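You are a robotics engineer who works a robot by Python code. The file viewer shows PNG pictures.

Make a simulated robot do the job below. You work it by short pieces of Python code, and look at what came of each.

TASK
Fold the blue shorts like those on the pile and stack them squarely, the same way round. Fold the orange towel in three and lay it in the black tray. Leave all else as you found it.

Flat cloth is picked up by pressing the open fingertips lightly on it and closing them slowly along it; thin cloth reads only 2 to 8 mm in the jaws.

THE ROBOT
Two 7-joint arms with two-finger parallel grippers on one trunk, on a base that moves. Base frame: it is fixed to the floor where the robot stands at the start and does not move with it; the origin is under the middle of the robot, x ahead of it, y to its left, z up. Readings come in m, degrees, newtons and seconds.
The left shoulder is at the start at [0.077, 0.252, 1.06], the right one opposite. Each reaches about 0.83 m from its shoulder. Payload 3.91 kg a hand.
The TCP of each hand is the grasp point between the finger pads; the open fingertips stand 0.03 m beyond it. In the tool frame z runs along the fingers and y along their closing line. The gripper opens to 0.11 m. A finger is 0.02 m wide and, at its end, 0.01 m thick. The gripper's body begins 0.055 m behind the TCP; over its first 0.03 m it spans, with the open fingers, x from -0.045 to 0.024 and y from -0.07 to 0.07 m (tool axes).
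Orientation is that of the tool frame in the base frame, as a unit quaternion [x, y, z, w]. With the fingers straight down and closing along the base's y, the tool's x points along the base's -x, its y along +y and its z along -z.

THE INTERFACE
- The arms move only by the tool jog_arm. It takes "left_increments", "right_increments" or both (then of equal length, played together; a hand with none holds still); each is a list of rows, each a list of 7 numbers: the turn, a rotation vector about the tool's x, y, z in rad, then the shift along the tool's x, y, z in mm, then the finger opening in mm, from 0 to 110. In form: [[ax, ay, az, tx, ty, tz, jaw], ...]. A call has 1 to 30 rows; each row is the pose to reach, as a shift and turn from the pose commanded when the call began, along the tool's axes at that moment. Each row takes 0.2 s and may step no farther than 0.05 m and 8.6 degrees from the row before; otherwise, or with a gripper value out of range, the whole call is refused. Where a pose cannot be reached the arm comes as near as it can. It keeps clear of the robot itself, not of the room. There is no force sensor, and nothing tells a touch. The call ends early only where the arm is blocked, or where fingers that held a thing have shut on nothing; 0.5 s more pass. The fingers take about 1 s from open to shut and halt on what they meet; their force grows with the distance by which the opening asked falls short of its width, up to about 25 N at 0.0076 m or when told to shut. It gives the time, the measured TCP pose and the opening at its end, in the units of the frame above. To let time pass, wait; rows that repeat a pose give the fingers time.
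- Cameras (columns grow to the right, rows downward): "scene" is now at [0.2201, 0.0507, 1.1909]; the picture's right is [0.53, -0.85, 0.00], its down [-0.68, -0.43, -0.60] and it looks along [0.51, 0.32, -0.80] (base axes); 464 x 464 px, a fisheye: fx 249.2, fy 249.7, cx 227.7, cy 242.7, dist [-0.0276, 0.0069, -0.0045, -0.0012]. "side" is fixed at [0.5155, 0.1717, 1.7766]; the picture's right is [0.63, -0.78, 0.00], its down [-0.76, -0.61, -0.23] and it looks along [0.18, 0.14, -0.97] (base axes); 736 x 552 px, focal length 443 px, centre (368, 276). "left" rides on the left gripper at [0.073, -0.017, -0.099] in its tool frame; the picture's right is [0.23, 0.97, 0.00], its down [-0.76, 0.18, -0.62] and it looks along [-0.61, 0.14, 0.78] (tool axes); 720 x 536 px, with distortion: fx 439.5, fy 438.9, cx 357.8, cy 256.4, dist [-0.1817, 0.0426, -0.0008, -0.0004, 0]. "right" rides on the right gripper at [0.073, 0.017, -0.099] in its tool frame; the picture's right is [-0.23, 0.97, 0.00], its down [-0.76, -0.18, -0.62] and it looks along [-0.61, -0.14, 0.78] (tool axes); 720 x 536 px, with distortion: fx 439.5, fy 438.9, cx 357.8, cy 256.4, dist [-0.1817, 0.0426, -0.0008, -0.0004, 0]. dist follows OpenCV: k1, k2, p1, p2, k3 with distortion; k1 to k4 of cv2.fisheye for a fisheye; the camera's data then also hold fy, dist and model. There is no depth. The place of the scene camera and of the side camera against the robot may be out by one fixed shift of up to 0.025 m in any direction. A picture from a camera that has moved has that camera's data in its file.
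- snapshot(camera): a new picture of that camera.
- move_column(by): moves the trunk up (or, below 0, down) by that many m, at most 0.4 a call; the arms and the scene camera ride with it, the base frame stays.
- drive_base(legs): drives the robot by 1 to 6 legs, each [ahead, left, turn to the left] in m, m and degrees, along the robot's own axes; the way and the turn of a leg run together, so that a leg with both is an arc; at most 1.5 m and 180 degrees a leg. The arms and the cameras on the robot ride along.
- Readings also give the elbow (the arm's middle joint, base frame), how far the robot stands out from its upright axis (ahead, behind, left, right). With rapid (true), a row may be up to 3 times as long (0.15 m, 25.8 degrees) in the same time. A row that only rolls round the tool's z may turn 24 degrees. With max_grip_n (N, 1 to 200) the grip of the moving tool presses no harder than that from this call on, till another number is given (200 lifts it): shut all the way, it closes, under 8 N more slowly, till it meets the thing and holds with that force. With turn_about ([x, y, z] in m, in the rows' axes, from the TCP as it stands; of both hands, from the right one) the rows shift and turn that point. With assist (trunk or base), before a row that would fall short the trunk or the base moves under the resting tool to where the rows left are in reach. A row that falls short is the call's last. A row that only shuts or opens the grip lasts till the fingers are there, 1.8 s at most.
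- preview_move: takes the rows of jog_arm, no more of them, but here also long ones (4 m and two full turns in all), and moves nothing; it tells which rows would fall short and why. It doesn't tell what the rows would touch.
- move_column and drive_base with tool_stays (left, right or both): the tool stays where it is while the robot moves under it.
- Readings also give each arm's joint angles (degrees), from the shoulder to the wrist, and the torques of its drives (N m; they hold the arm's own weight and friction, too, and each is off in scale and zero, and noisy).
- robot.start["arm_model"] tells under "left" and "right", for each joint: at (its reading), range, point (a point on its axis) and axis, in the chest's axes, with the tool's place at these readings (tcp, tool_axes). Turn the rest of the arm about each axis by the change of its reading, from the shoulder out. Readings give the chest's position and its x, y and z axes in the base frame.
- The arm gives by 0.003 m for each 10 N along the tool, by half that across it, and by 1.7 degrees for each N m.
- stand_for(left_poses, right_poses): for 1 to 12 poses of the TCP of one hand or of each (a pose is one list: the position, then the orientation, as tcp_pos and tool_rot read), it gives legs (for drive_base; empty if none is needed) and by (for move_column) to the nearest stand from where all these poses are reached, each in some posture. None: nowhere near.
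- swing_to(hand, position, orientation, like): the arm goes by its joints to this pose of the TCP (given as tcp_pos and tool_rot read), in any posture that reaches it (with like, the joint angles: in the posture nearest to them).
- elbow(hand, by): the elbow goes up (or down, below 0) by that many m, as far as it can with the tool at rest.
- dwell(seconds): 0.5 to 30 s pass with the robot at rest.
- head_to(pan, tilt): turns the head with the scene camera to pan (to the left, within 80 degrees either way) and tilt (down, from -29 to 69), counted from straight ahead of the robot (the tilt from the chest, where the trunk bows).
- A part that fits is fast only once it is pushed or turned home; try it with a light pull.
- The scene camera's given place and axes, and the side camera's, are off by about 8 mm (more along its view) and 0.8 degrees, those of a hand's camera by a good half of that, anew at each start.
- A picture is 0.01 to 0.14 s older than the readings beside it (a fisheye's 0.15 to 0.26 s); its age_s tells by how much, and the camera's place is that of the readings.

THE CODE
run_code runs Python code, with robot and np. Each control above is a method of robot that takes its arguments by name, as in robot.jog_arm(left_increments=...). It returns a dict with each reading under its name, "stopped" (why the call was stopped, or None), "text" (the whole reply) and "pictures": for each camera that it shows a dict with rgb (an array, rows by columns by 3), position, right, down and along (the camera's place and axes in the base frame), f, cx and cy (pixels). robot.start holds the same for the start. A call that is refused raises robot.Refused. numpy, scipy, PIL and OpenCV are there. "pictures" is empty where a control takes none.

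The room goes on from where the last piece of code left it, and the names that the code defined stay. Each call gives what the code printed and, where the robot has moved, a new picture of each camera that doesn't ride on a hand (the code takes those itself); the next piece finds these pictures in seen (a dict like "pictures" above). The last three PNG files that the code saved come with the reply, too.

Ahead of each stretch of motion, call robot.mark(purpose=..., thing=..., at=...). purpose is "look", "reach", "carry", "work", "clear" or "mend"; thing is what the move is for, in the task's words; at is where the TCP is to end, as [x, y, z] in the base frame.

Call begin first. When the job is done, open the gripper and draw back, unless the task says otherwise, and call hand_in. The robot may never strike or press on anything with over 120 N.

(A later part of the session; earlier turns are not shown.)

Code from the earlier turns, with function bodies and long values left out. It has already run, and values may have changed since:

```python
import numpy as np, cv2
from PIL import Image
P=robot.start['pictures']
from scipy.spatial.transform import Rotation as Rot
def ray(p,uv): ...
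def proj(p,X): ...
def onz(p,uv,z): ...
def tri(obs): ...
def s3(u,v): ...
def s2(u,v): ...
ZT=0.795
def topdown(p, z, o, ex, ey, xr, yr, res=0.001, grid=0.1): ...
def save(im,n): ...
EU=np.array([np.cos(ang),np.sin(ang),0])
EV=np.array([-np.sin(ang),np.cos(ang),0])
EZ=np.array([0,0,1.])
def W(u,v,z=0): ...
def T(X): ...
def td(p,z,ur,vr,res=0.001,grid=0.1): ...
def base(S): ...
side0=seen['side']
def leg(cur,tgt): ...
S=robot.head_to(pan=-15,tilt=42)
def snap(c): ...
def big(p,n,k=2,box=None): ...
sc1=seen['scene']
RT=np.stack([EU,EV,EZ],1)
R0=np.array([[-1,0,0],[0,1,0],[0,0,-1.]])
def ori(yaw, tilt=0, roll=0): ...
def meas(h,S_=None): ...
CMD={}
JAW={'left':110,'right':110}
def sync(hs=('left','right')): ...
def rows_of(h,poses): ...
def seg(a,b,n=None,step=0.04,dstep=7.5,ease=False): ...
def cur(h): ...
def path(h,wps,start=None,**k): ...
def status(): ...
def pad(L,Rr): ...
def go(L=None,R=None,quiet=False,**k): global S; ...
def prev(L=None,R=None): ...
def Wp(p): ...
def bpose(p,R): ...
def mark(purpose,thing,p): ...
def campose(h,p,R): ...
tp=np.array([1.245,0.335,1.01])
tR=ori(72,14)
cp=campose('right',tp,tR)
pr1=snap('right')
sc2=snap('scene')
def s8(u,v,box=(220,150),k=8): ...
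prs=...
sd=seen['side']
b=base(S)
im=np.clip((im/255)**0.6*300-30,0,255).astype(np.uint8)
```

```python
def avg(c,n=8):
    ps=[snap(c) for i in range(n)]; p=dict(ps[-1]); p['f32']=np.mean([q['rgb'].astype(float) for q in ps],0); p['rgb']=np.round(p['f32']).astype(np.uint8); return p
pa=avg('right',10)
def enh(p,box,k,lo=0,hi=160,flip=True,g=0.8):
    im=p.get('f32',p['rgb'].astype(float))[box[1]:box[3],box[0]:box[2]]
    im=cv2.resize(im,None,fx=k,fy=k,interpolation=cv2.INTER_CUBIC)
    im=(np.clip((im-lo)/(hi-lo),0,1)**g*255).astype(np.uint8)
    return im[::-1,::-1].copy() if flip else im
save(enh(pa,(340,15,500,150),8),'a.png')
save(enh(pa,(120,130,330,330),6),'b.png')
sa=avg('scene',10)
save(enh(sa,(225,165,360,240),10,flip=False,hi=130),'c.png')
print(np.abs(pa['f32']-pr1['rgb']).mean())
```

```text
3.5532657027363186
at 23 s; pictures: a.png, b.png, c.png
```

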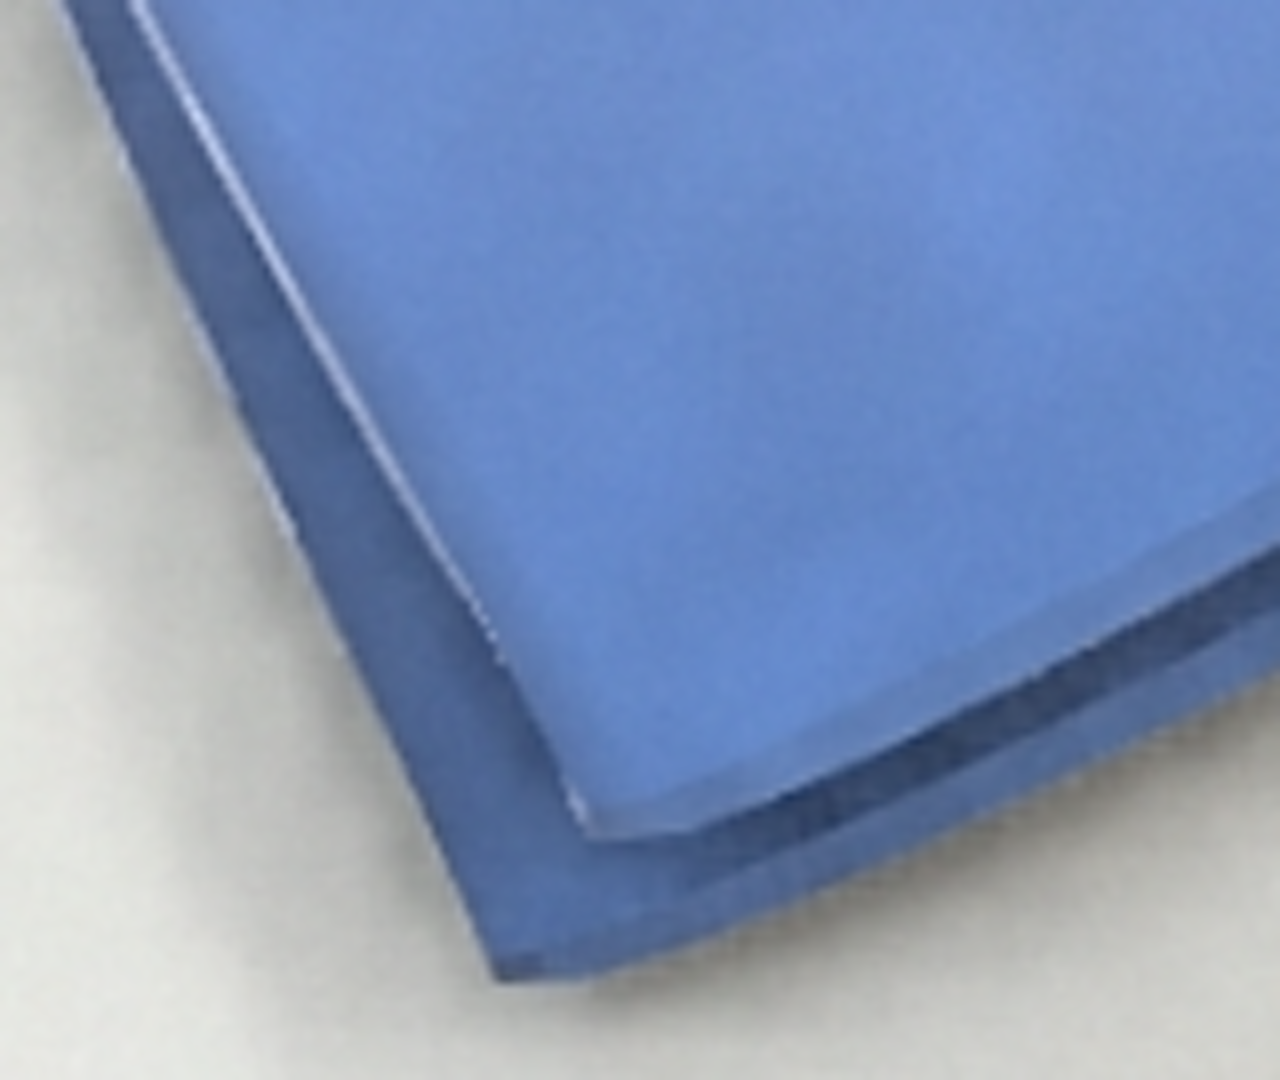

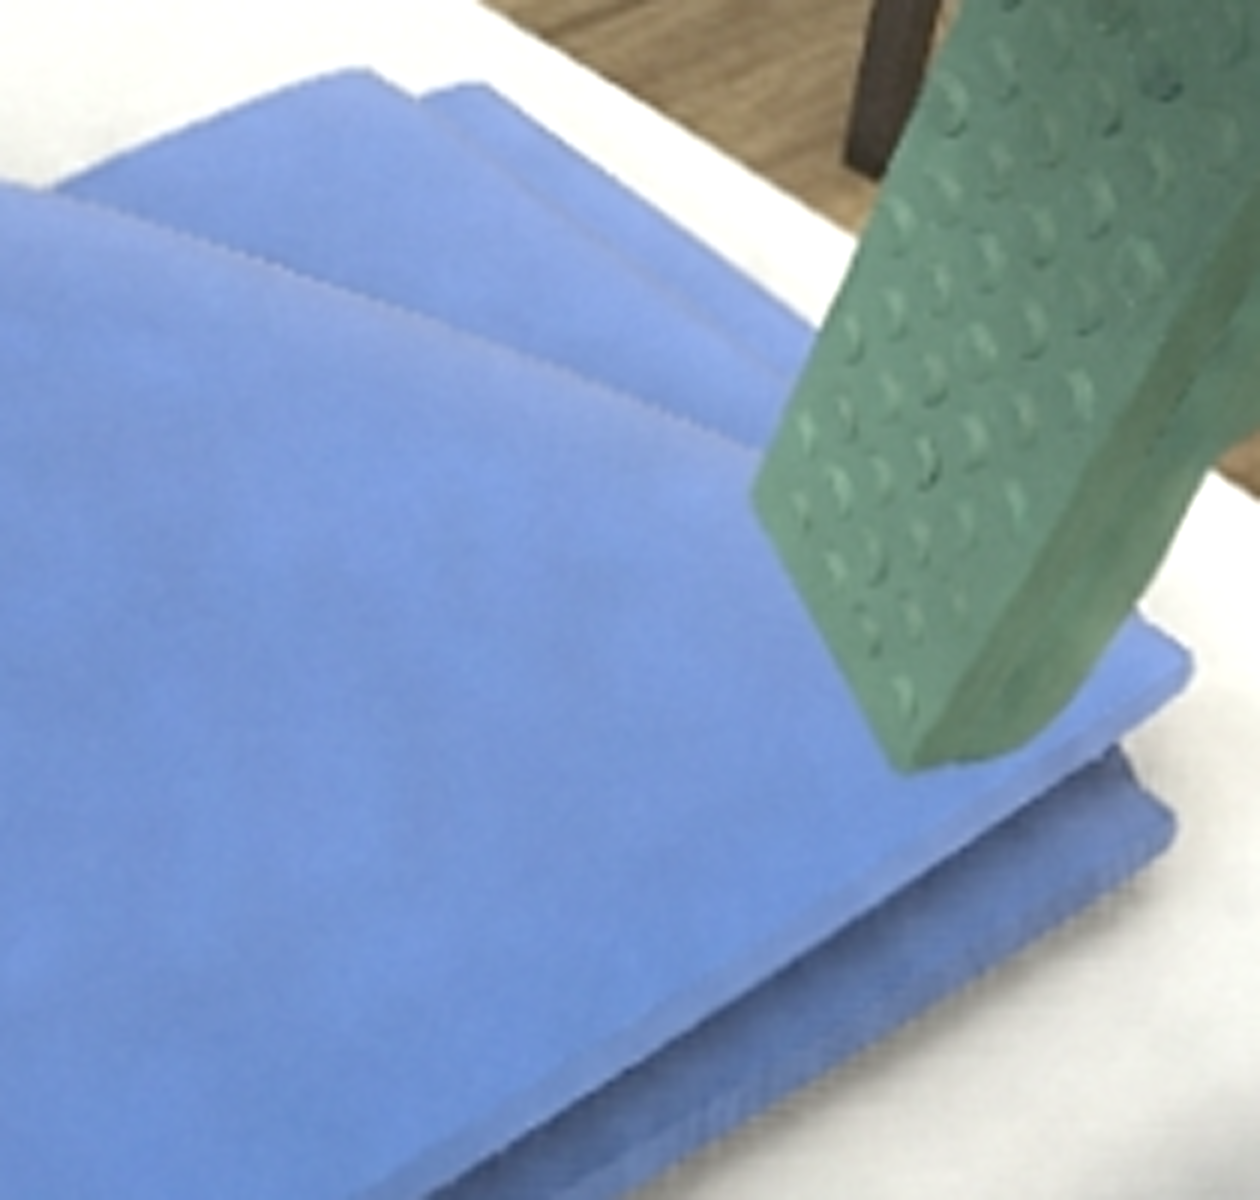

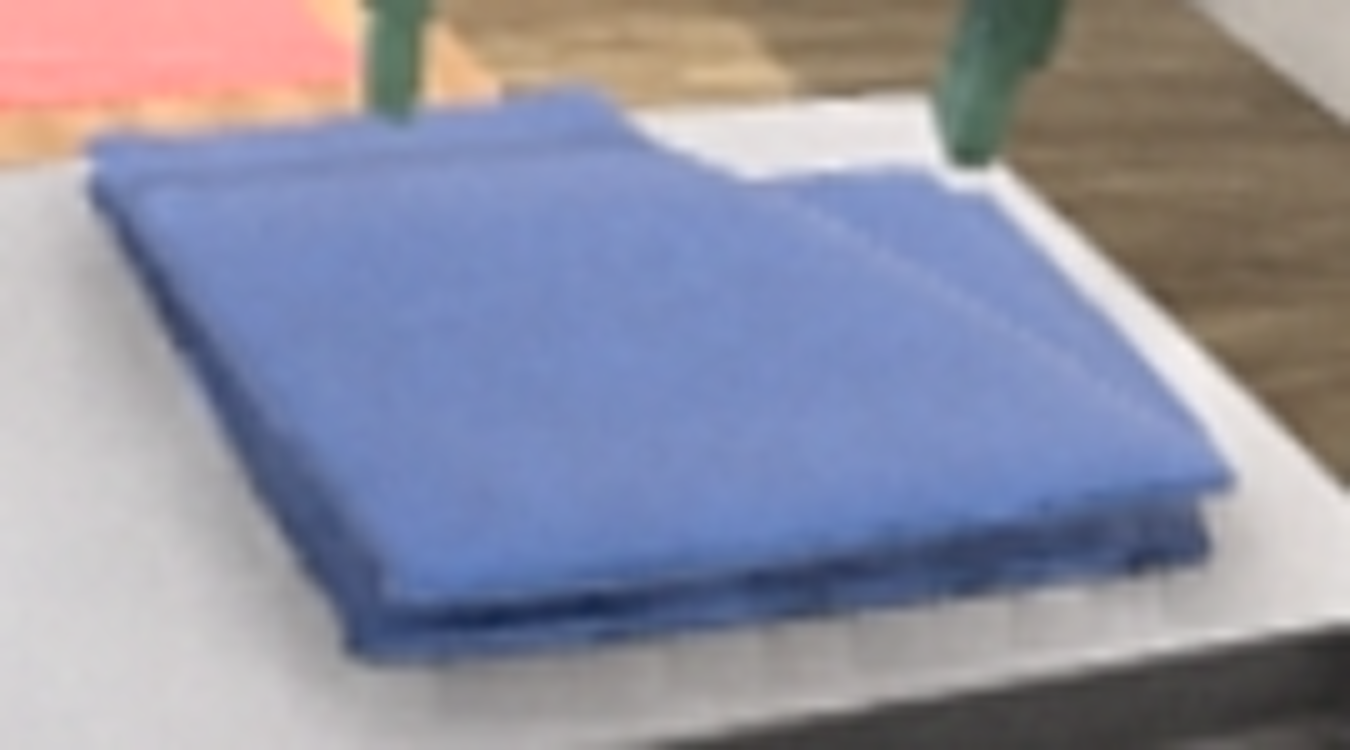

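```python
from scipy.optimize import least_squares
AM=robot.start['arm_model']
def fk(h,q):
    m=AM[h]; R=np.eye(3); t=np.zeros(3); pts=[]
    for i in range(7):
        p=np.array(m['point'][i]); a=np.array(m['axis'][i]); a=a/np.linalg.norm(a)
        pts.append(R@p+t)
        Ri=Rot.from_rotvec(a*np.radians(q[i]-m['at'][i])).as_matrix()
        t=t+R@(p-Ri@p); R=R@Ri
    return R@np.array(m['tcp'])+t, R@np.array(m['tool_axes']).T, np.array(pts)
Rch=np.array(robot.start['chest axes']).T; pch=np.array([0.0595,0.0025,1.0708])
def chest(b,dz=0):
    Rb=Rot.from_euler('z',b[2],degrees=True).as_matrix()
    return np.array([b[0],b[1],dz])+Rb@pch, Rb@Rch
for h in('left','right'):
    p,R,pts=fk(h,S[h+'_joint angles']); c,Rc=chest(base(S)); print(c+Rc@p,meas(h)[0],np.degrees(Rot.from_matrix((Rc@R).T@meas(h)[1]).magnitude()))
def ik(h,b,p,R,q0,dz=0,w=2e-5):
    c,Rc=chest(b,dz); pl=Rc.T@(np.array(p)-c); Rl=Rc.T@R
    rg=np.array(AM[h]['range']); q0=np.clip(q0,rg[:,0]+3.1,rg[:,1]-3.1)
    def f(q):
        a,B,_=fk(h,q); return np.r_[a-pl,0.2*Rot.from_matrix(B.T@Rl).as_rotvec(),w*(q-q0)]
    s=least_squares(f,q0,bounds=(rg[:,0]+3,rg[:,1]-3),x_scale=50)
    a,B,pts=fk(h,s.x)
    return s.x,np.linalg.norm(s.fun[:6]),c+pts@Rc.T
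def rob(b,p):
    Rb=Rot.from_euler('z',b[2],degrees=True).as_matrix(); return Rb.T@(np.array(p)-[b[0],b[1],0])
def segdist(a,b,c,d):
    s=np.linspace(0,1,15)[:,None]; X=a+(b-a)*s; Y=c+(d-c)*s
    return np.min(np.linalg.norm(X[:,None]-Y[None],axis=2))
def check(b,PL,PR,q=None,name=''):
    q=q or {h:np.array(S[h+'_joint angles']) for h in('left','right')}; ch={}
    for h,Pp in(('left',PL),('right',PR)):
        if Pp is None: continue
        q[h],e,pts=ik(h,b,Pp[0],Pp[1],q[h]); ch[h]=[pts[1],pts[3],pts[5],np.array(Pp[0])]
        print(name,h,'err %.3f'%e,np.round(q[h]),'sw %.3f'%np.linalg.norm(pts[5]-pts[1]),'wrist',np.round(rob(b,pts[5]),2),'elb',np.round(rob(b,pts[3]),2))
    if len(ch)==2: print('   arms apart %.3f'%min(segdist(ch['left'][i],ch['left'][i+1],ch['right'][j],ch['right'][j+1]) for i in range(3) for j in range(3)))
    return q
def tip(p,R): return np.array(p,float)-0.03*R[:,2]   # TCP from fingertip place
def Rv(a): return Rot.from_euler('y',a,degrees=True).as_matrix()  # +a: fingers swing toward -u
def mv(b,p0,p1,dh):
    # base pose so that robot-fixed point p0 goes to p1 with turn dh
    r=rob(b,p0); h=b[2]+dh; Rb=Rot.from_euler('z',h,degrees=True).as_matrix(); o=np.array(p1)-Rb@r
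    return np.array([o[0],o[1],h])
b1=np.array([0.74,-0.235,103])
RA=ori(115,35); RB=ori(10,25)
A0=[0.615,0.545,ZT];B0=[0.487,0.125,ZT]
q=check(b1,(tip(B0,RB),RB),(tip(A0,RA),RA),name='pick')
RA1=Rv(10)@RA; RB1=Rv(10)@RB
A1=[0.70,0.545,ZT+0.12];B1=[0.63,0.125,ZT+0.2]
q=check(b1,(tip(B1,RB1),RB1),(tip(A1,RA1),RA1),q,'up')
dh=2*np.degrees(np.arctan2(A1[0]-B1[0],0.42)); b2=mv(b1,B1,[2*0.787-B1[0],0.125,B1[2]],dh); print(b2)
RA2=Rv(35)@RA; RB2=Rv(55)@RB
A2=[0.96,0.545,ZT+0.03];B2=[1.087,0.125,ZT+0.03]
q=check(b2,(tip(B2,RB2),RB2),(tip(A2,RA2),RA2),q,'down')
# sign
for k,(a,b_) in {'sign top right':((60,609),(525,305)),'sign base front right':((101,759),(603,378))}.items():
    print(k,tri([(sc1,s3(*a)),(side0,s2(*b_))]),T(tri([(sc1,s3(*a)),(side0,s2(*b_))])[0]))
```

```text
[0.6172 0.0959 0.9758] [0.6207 0.0965 0.9764] 0.1811293098996493
[1.2414 0.3346 1.0088] [1.245  0.3351 1.0101] 0.12248032876628873
pick left err 0.000 [ 123.   59. -103.  126.   95.  -57.  -30.] sw 0.343 wrist [0.41 0.26 0.99] elb [0.27 0.53 1.05]
pick right err 0.000 [ 116.    4.  -95.   43. -109.   51. -145.] sw 0.618 wrist [ 0.66 -0.08  0.98] elb [ 0.41 -0.25  1.02]
   arms apart 0.390
up left err 0.000 [149.  29. -91. 120. 116. -74.  -3.] sw 0.372 wrist [0.37 0.08 1.21] elb [0.35 0.39 1.2 ]
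up right err 0.000 [ 124.   27.  -88.   67. -104.   55. -144.] sw 0.566 wrist [ 0.64 -0.19  1.08] elb [ 0.39 -0.37  1.07]
   arms apart 0.342
[  1.1648  -0.1799 121.9246]
down left err 0.017 [ 121.  -20.  -96.  103.   83. -112.    8.] sw 0.447 wrist [ 0.24 -0.16  1.02] elb [0.38 0.11 1.05]
down right err 0.000 [  95.   45.  -71.   92. -141.   39. -103.] sw 0.488 wrist [ 0.55 -0.27  0.94] elb [ 0.31 -0.47  0.95]
   arms apart 0.176
sign top right (array([0.7315, 0.6246, 0.9485]), [0.0004, 0.0004]) [0.5407 0.5312 0.9485]
sign base front right (array([0.7571, 0.5695, 0.8037]), [0.0002, 0.0002]) [0.5439 0.4707 0.8037]
at 23 s; pictures: none, as the robot has not moved
```

```python
def drive(tgts,**k):
    global S
    b=base(S); legs=[]
    for t in tgts: legs.append(leg(b,t)); b=t
    S=robot.drive_base(legs=legs,**k)
    sync(); status()
b1=np.array([0.75,-0.25,102])
RA=ori(116,38); RB=ori(10,20)
A0=np.array([0.617,0.545,ZT]);B0=np.array([0.487,0.125,ZT])
q=check(b1,(tip(B0,RB),RB),(tip(A0,RA),RA),name='pick')
mark('reach','blue shorts',tip(A0,RA))
drive([b1])
PA=tip(A0,RA)-0.085*RA[:,2]+[0.015,0,0.01]; PB=tip(B0,RB)+[0,0,0.07]
n=11
L=path('left',[(PB,RB,45,n)]); R=path('right',[(PA,RA,45,n)])
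r=prev(L=L,R=R)
for X,h in((L,'left'),(R,'right')): print(np.degrees(Rot.from_matrix(CMD[h][1].T@X[0][1]).magnitude()),np.linalg.norm(X[0][0]-CMD[h][0]))
r=prev(L=[(PB,RB,45),(tip(B0,RB),RB,45)],R=[(PA,RA,45),(tip(A0,RA),RA,45)])
```

```text
pick left err 0.000 [ 125.   58. -104.  124.   94.  -62.  -28.] sw 0.353 wrist [0.42 0.25 1.  ] elb [0.28 0.52 1.06]
pick right err 0.000 [ 115.   -1.  -95.   33. -107.   46. -152.] sw 0.631 wrist [ 0.67 -0.07  0.97] elb [ 0.41 -0.21  1.01]
   arms apart 0.378
t 25.4 stopped None base [  0.7555  -0.2513 102.1   ] trunk [-0.323, 0.191]
left [0.3177 0.0821 0.9767] err [0. 0. 0.] 0.0 gap 0.1101 q [150.3, 72.8, -102.1, 120.4, 104.6, -98.5, 48.1] elb [ 0.1636 -0.1799  1.114 ]
right [0.8814 0.4413 1.0102] err [0. 0. 0.] 0.0 gap 0.1101 q [135.6, 35.8, -88.3, 74.3, -94.0, 94.4, -124.1] elb [1.0922 0.1858 1.127 ]
every row is in reach
8.541385611605765 0.016766767396754218
3.643509545744665 0.022712233186387237
every row is in reach
at 25 s; pictures: scene, side
```

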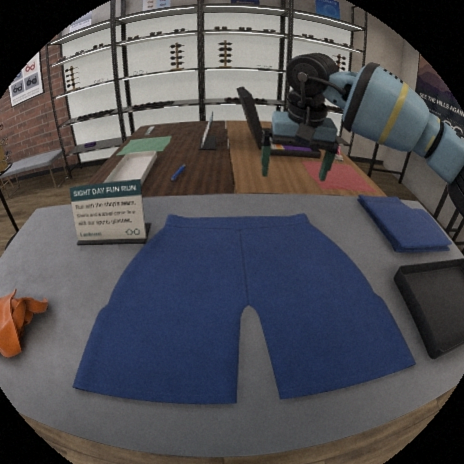

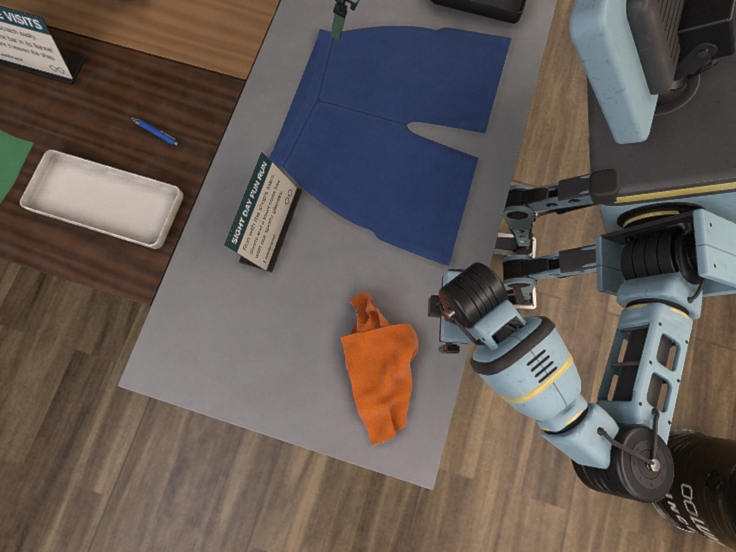

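```python
sc3=seen['scene']
L=path('left',[(PB,RB,45,12)]); R=path('right',[(PA,RA,45,12)])
mark('reach','blue shorts',PA)
go(L=L,R=R)
pl=snap('left');pr=snap('right')
def overlay(p,pts,n,k=2):
    im=np.array(Image.fromarray(p['rgb']).resize((p['rgb'].shape[1]*k,p['rgb'].shape[0]*k),Image.LANCZOS))
    for x in pts:
        uv=(proj(p,W(*x))[0]+.5)*k-.5
        if np.all(np.isfinite(uv)): cv2.circle(im,(int(uv[0]),int(uv[1])),5,(255,0,0),1)
    save(im,n)
def tips(h,p=None,R=None,g=None):
    if p is None: p,R=meas(h); g=S[h+'_finger_gap']
    return [p+R@np.array([x,y*g/2,0.03]) for x in(-0.01,0.01) for y in(-1,1)]
overlay(pl,tips('left')+tips('left',tip(B0,RB),RB,0.045),'a.png')
overlay(pr,tips('right')+tips('right',tip(A0,RA),RA,0.045),'b.png')
save(td(sc3,ZT,(0.3,1.3),(-0.1,0.8),0.001),'c.png')
```

```text
t 28.4 stopped None base [  0.7553  -0.2513 102.1   ] trunk [-0.323, 0.191]
left [0.4771 0.1231 0.8931] err [ 0.2 -0.1 -0.1] 0.4 gap 0.0453 q [132.2, 59.1, -99.4, 125.1, 103.0, -68.9, -28.8] elb [ 0.1852 -0.0941  1.09  ]
right [0.6627 0.4805 0.8953] err [-0.3 -0.9 -0.3] 0.1 gap 0.045 q [121.6, 15.7, -91.8, 67.0, -115.6, 58.7, -135.1] elb [0.9749 0.2104 1.056 ]
at 28 s; pictures: scene, side, a.png, b.png, c.png
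```

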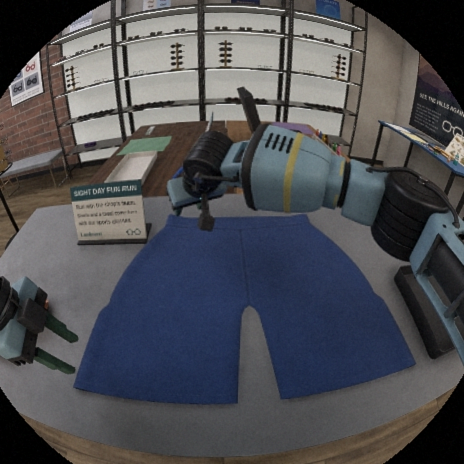

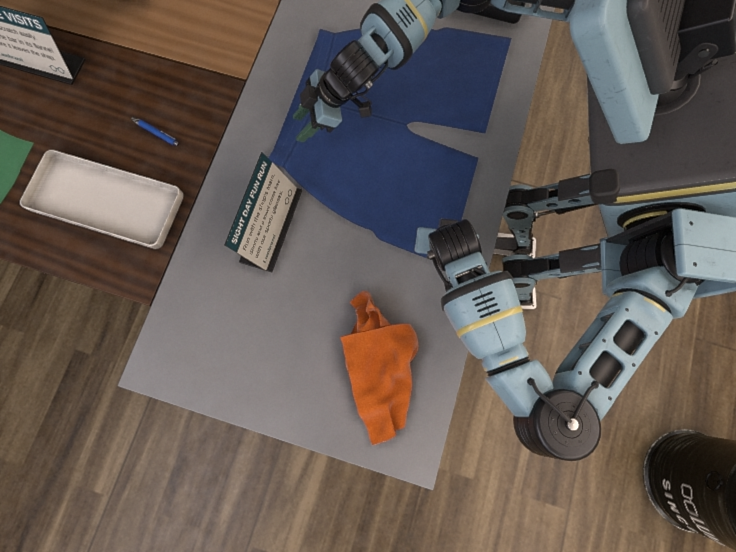

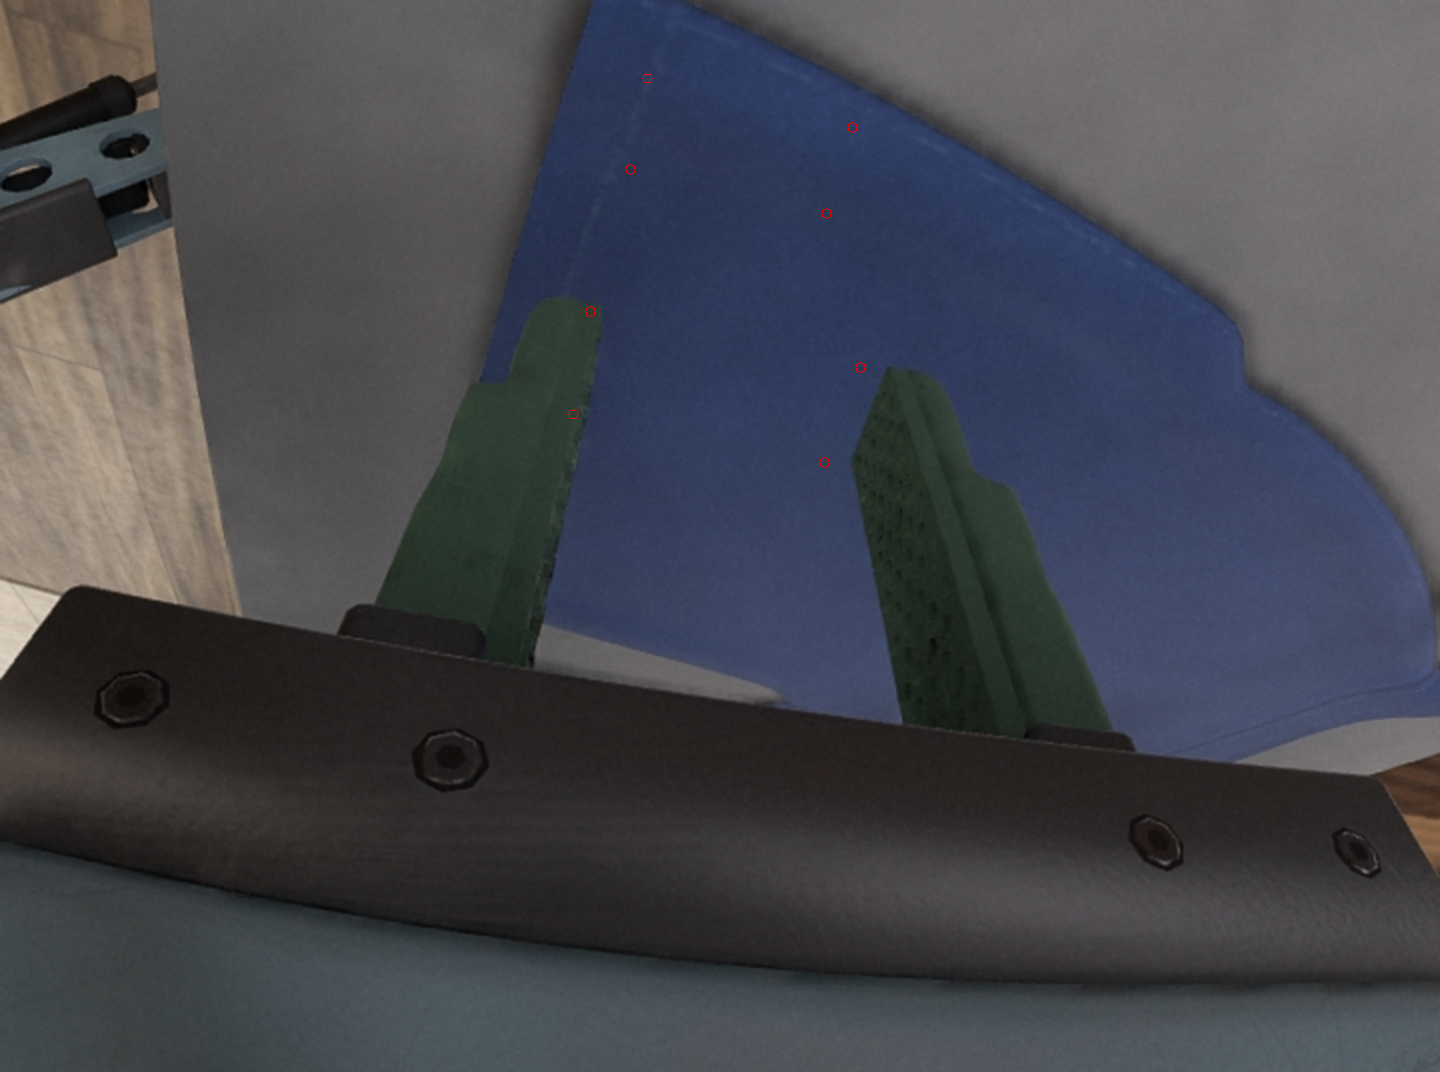

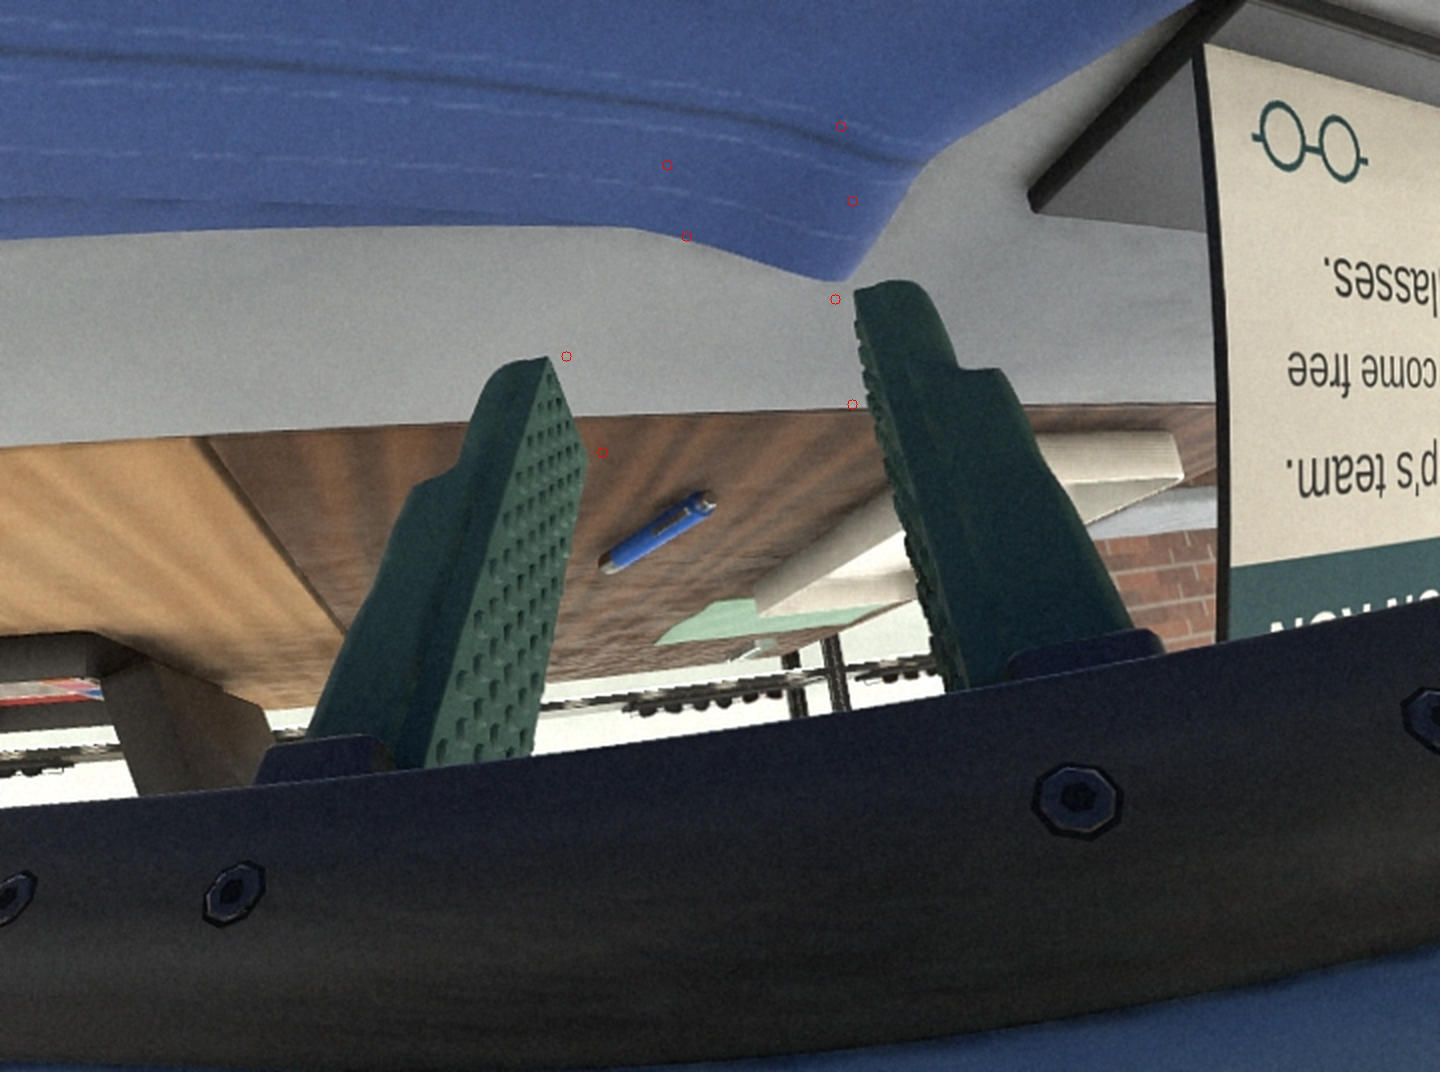

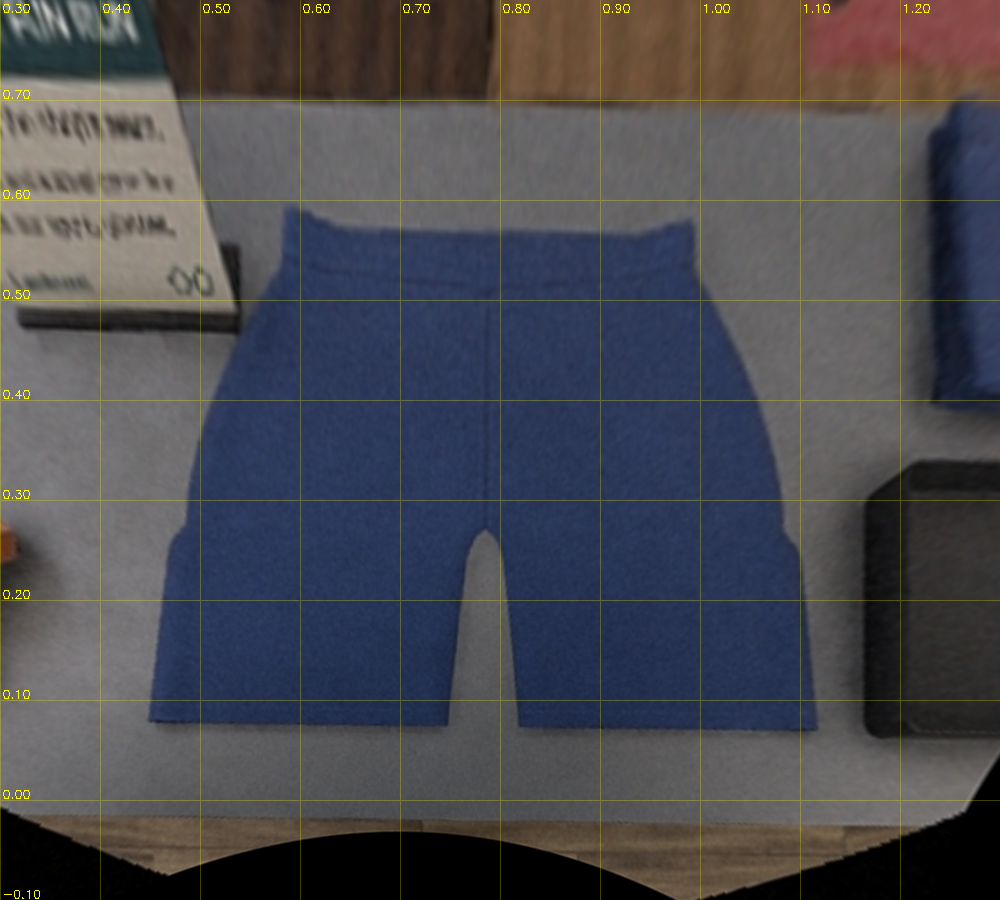

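```python
for z in(0.795,0.80,0.805,0.81):
    print(z)
    print(' L',T(onz(pl,[s2(593,0),s2(483,380),s2(683,0),s2(1225,307),s2(1246,385),s2(785,697),s2(152,0),s2(241,614)],z))[:,:2].round(4).tolist())
    print(' R',T(onz(pr,[s2(835,281),s2(632,228),s2(0,240),s2(925,163),s2(1033,210),s2(207,437),s2(1200,403)],z))[:,:2].round(4).tolist())
print(T(tri([(pl,s2(1246,385)),(side0,s2(746,461))])[0]), T(tri([(pl,s2(785,697)),(side0,s2(814,252))])[0]))
print(T(tri([(pr,s2(207,437)),(side0,s2(491,158))])[0]))
X,e=tri([(pr,s2(1033,210)),(P['left'],s2(1033,210))])
big(sc3,'a.png',3)
# same-camera stereo: scene camera at two stands
pts={'hem in L':((199,1143),(711,1210)),'hem in R':((294,1143),(842,1196)),'hem out R':((774,1069),(1245,1093)),'crotch':((264,895),(741,915))}
for k,(a,b_) in pts.items():
    X,e=tri([(sc1,s3(*a)),(sc3,s3(*b_))]); print(k,T(X),e)
```

```text
0.795
 L [[0.4674, 0.0857], [0.5927, 0.0868], [0.4605, 0.1017], [0.4716, 0.2546], [0.4902, 0.2842], [0.779, 0.2777], [0.4991, -0.0036], [0.8402, -0.0043]]
 R [[0.5754, 0.5938], [0.6467, 0.5677], [0.8075, 0.5678], [0.5757, 0.5315], [0.5296, 0.5477], [0.7916, 0.7095], [0.2985, 0.7063]]
0.8
 L [[0.4647, 0.0858], [0.5863, 0.0869], [0.458, 0.1013], [0.4688, 0.2497], [0.4868, 0.2783], [0.767, 0.272], [0.4955, -0.0008], [0.8263, -0.0015]]
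 R [[0.58, 0.5853], [0.6487, 0.5602], [0.8035, 0.5603], [0.5803, 0.5254], [0.5359, 0.5409], [0.7882, 0.6967], [0.3135, 0.6937]]
0.805
 L [[0.462, 0.0859], [0.5798, 0.087], [0.4556, 0.101], [0.466, 0.2447], [0.4834, 0.2724], [0.7549, 0.2663], [0.4919, 0.002], [0.8124, 0.0014]]
 R [[0.5846, 0.5768], [0.6506, 0.5527], [0.7994, 0.5528], [0.5849, 0.5192], [0.5422, 0.5342], [0.7847, 0.6839], [0.3284, 0.681]]
0.81
 L [[0.4593, 0.086], [0.5733, 0.087], [0.4531, 0.1006], [0.4632, 0.2397], [0.4801, 0.2666], [0.7428, 0.2606], [0.4882, 0.0048], [0.7985, 0.0042]]
 R [[0.5892, 0.5684], [0.6526, 0.5452], [0.7954, 0.5453], [0.5895, 0.5131], [0.5486, 0.5274], [0.7812, 0.6711], [0.3434, 0.6683]]
[0.4924 0.2807 0.7982] [0.782  0.2788 0.7939]
[0.7899 0.7061 0.7958]
hem in L [0.7473 0.0708 0.8162] [0.001, 0.001]
hem in R [0.8152 0.0705 0.8157] [0.0001, 0.0001]
hem out R [1.0941 0.0668 0.8172] [0.0008, 0.0008]
crotch [0.7804 0.2624 0.8098] [0.0008, 0.0008]
at 28 s; pictures: a.png
```

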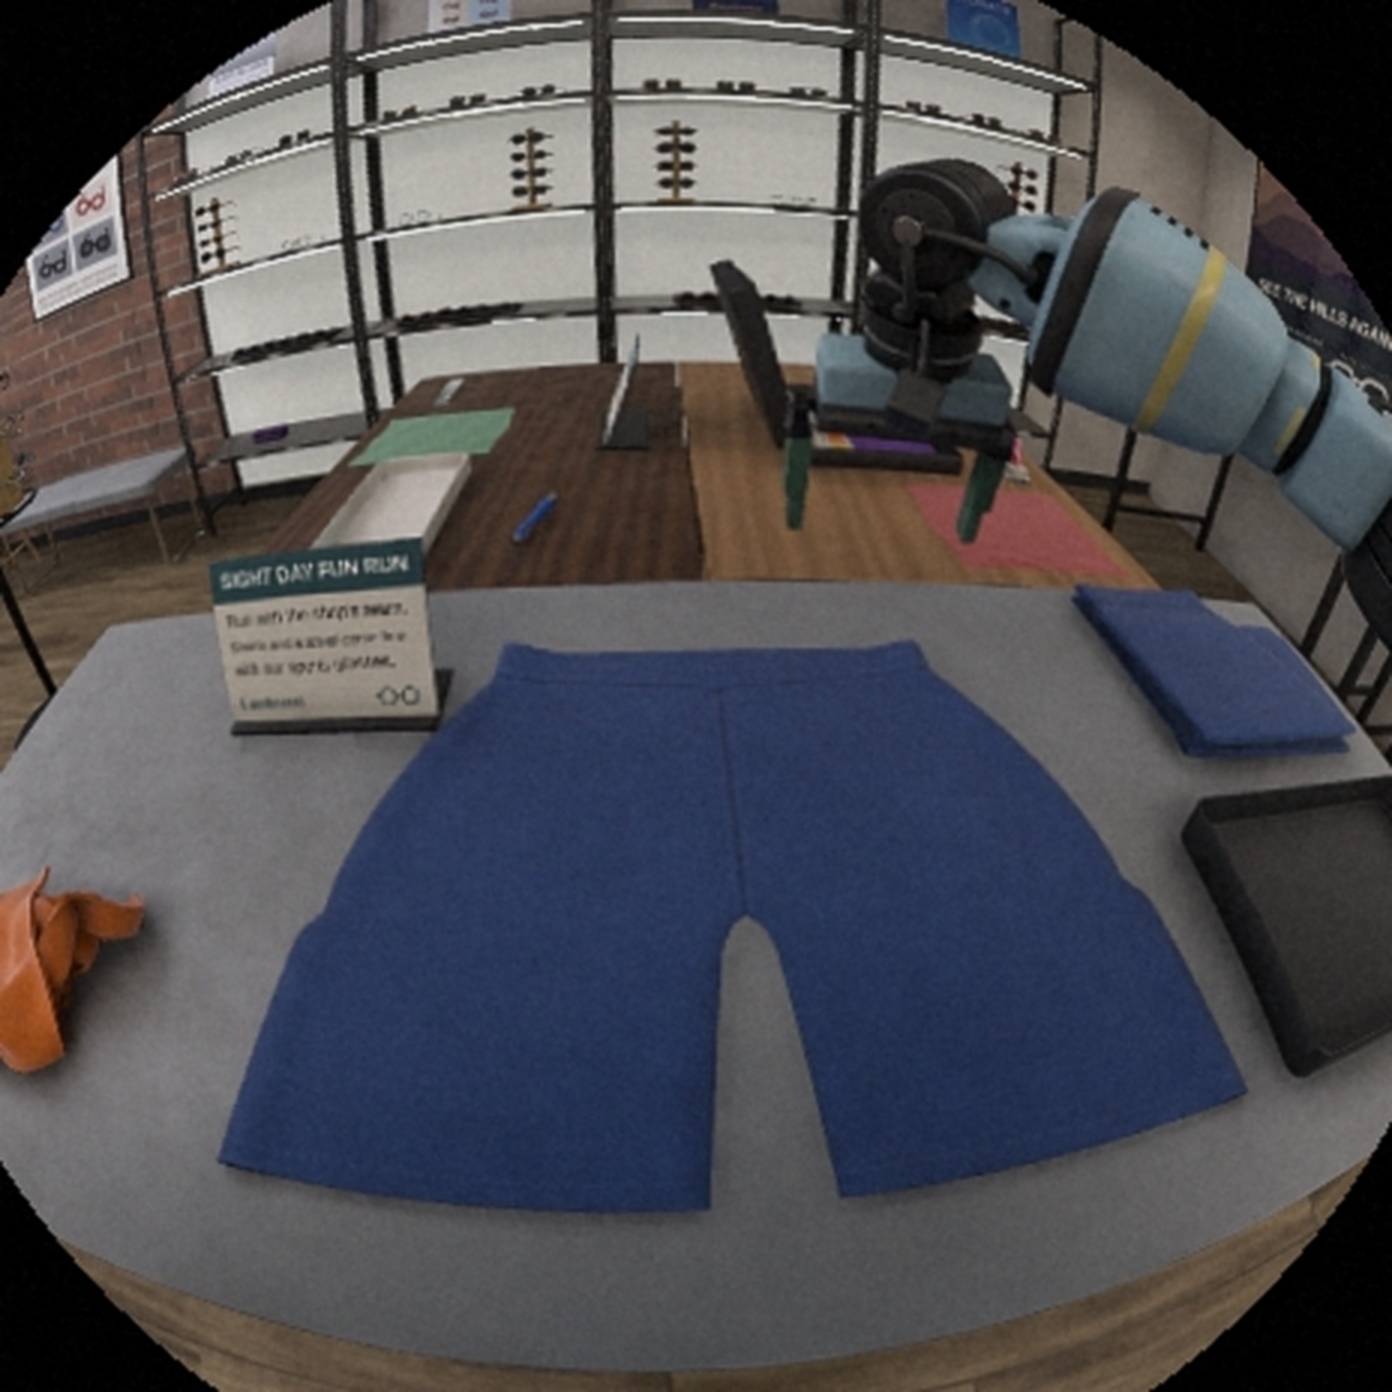

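```python
RB=ori(5,20)
B0=np.array([0.481,0.124,0.801]); A0=np.array([0.619,0.546,0.804])
tq0={h:np.array(S[h+'_joint torques']) for h in('left','right')}
mark('reach','blue shorts',tip(A0,RA))
L=path('left',[(tip(B0,RB)+[0,0,0.012],RB,45,3),(tip(B0,RB),RB,45,2)])
R=path('right',[(tip(A0,RA)+[0,0,0.012],RA,45,3),(tip(A0,RA),RA,45,2)])
go(L=L,R=R)
for h in tq0: print(h,tq0[h],S[h+'_joint torques'])
pl2=snap('left');pr2=snap('right')
big(pl2,'a.png');big(pr2,'b.png')
```

```text
t 29.8 stopped None base [  0.7553  -0.2513 102.1   ] trunk [-0.323, 0.191]
left [0.4707 0.1232 0.8302] err [-0.1  0.1  1. ] 0.3 gap 0.0453 q [127.0, 58.8, -104.6, 122.8, 98.5, -63.3, -37.0] elb [ 0.1859 -0.0897  1.065 ]
right [0.6275 0.5291 0.8295] err [ 0.4 -0.3  1.9] 0.1 gap 0.045 q [115.1, -1.3, -90.1, 32.6, -110.6, 48.8, -153.0] elb [0.8777 0.1914 1.0142]
left [12.74 -1.52  7.66 -0.74  0.05  0.3  -0.04] [12.06, -0.51, 6.71, 0.11, 0.02, 0.06, -0.07]
right [22.81  0.46  7.4  -0.69 -0.31 -0.55 -0.02] [22.65, -0.05, 3.68, 0.12, -0.03, -0.37, -0.07]
at 30 s; pictures: scene, side, a.png, b.png
```

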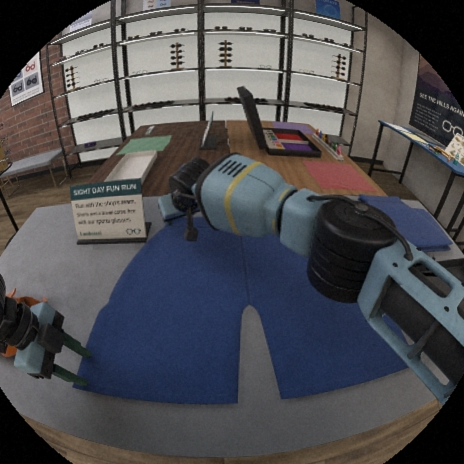

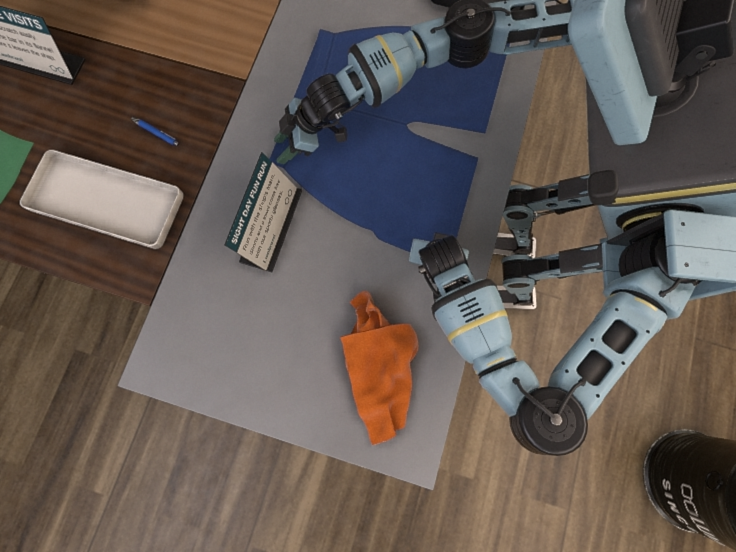

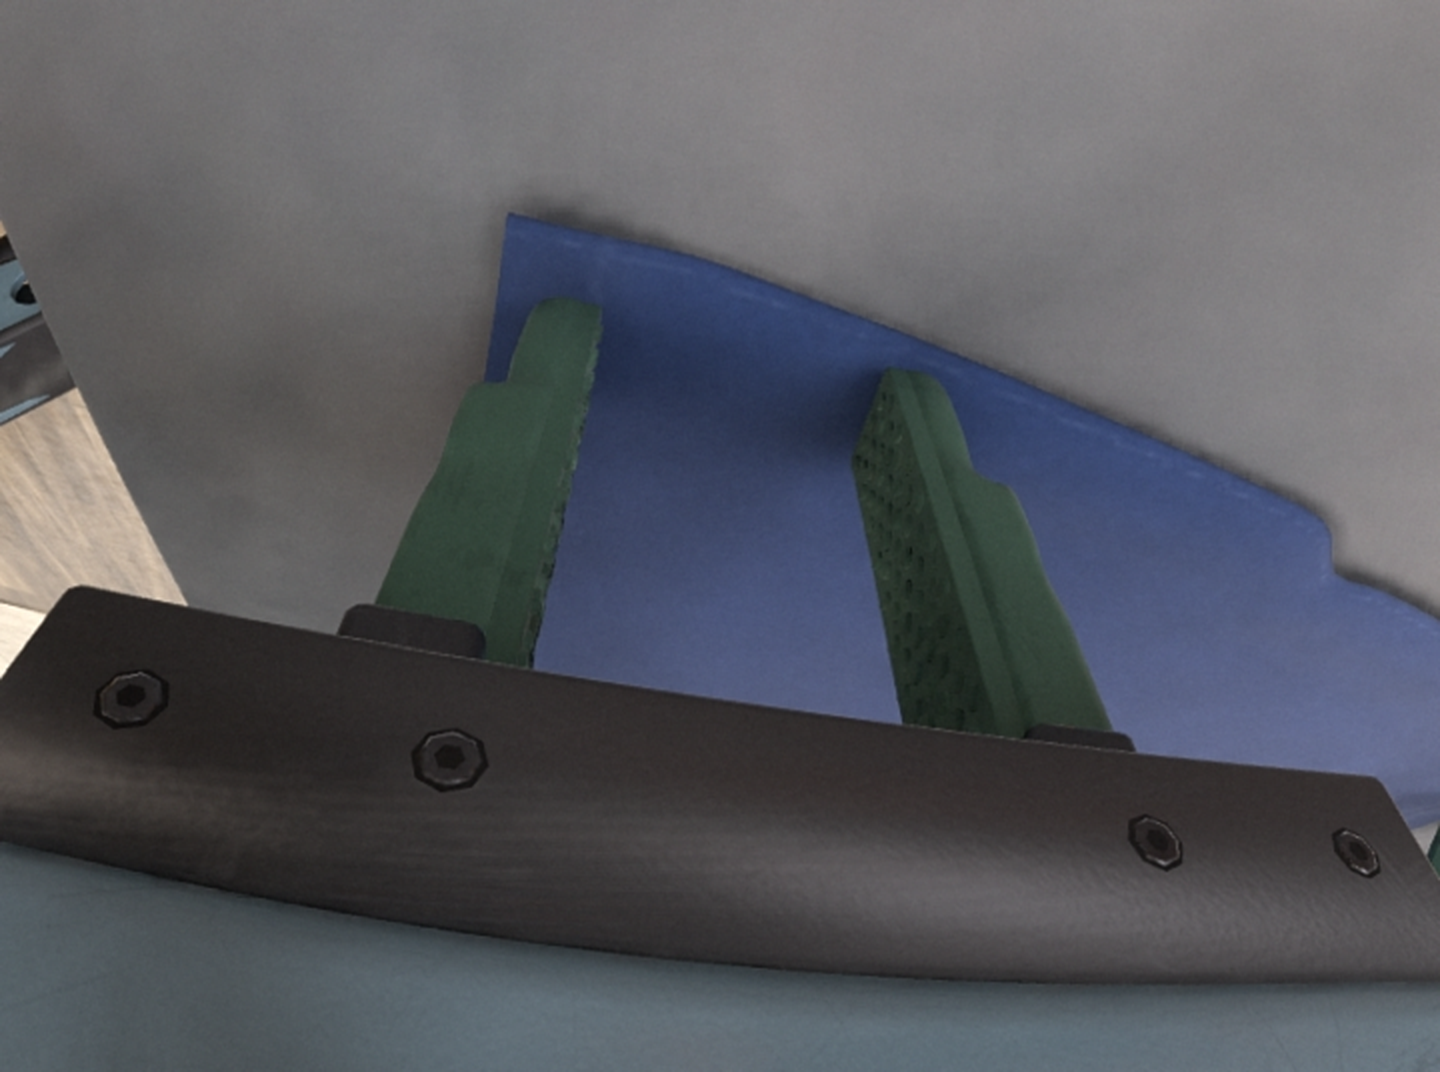

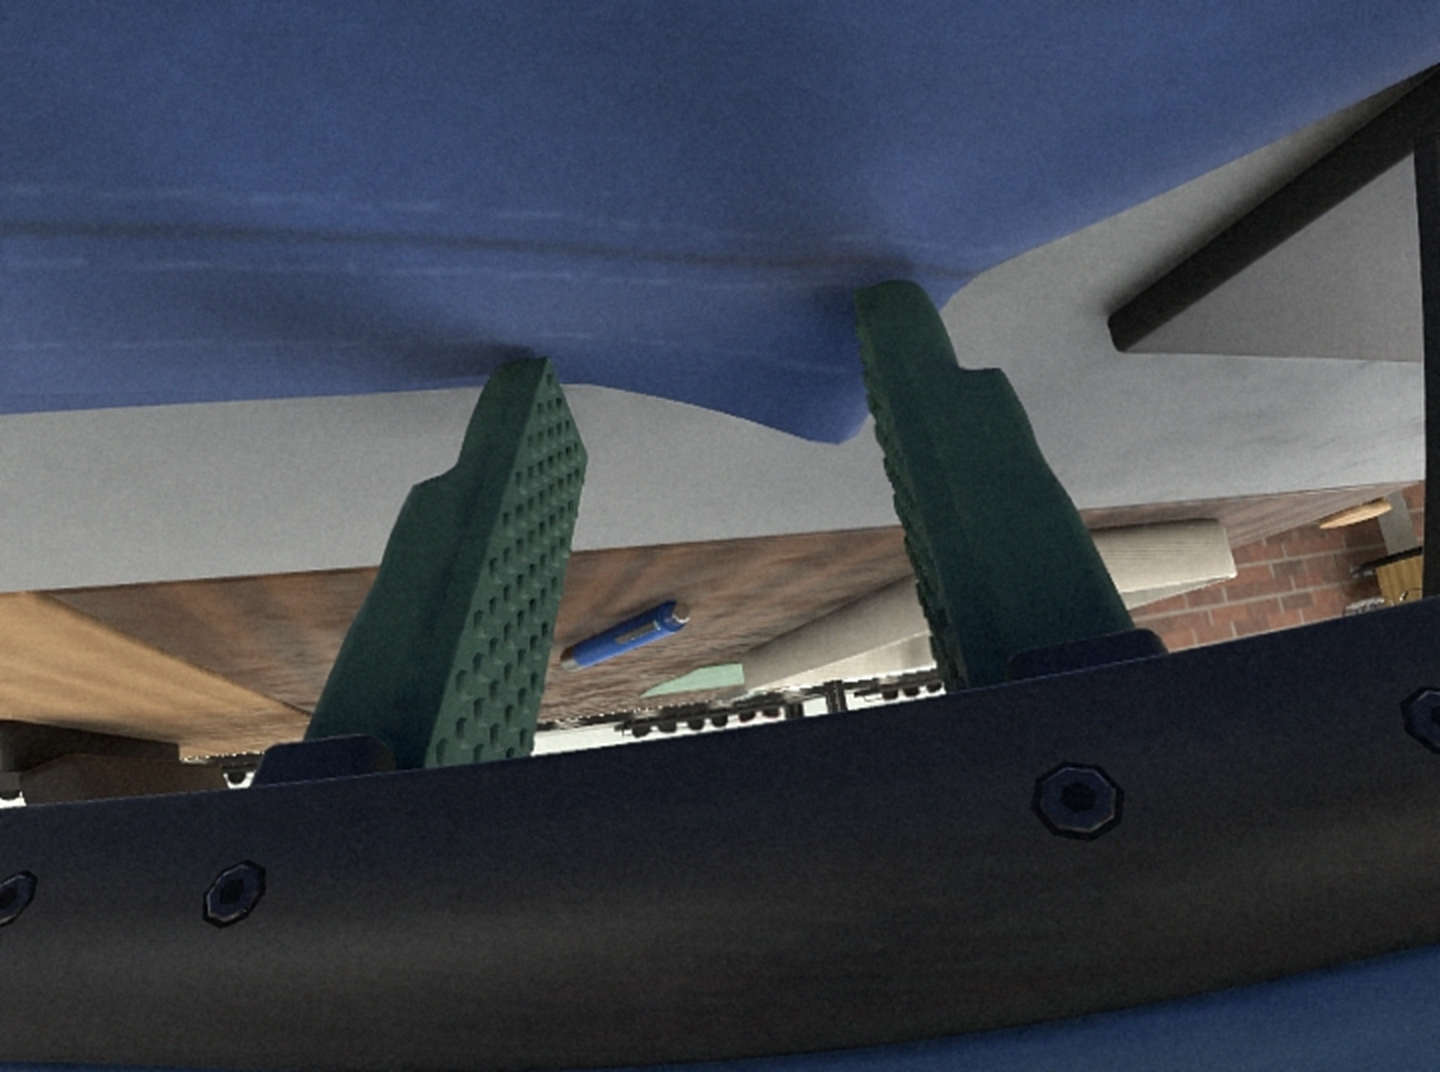

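```python
def pinch(h,sgn,dz=0,gs=None,gend=5):
    p,R,g0=cur(h); out=[]
    gs=gs or list(np.arange(g0-6,12,-6))+[0,0,0]
    for g in gs:
        out.append((p+sgn*R[:,1]*(g0-max(g,gend))/2000+[0,0,dz],R,float(g)))
    return out
mark('work','blue shorts',CMD['right'][0])
go(L=pinch('left',+1,-0.001),R=pinch('right',-1,0))
big(snap('left'),'a.png');big(snap('right'),'b.png')
```

```text
t 31.6 stopped None base [  0.7553  -0.2513 102.1   ] trunk [-0.323, 0.191]
left [0.469  0.1431 0.8299] err [-0.   0.1  1.7] 0.4 gap 0.0042 q [126.3, 56.6, -103.6, 118.7, 99.5, -63.7, -39.2] elb [ 0.1903 -0.0789  1.064 ]
right [0.6447 0.5376 0.8296] err [-0.4 -0.5  2. ] 0.1 gap 0.0042 q [115.0, 0.8, -89.5, 33.3, -109.5, 48.4, -155.1] elb [0.8901 0.1951 1.0141]
at 32 s; pictures: scene, side, a.png, b.png
```

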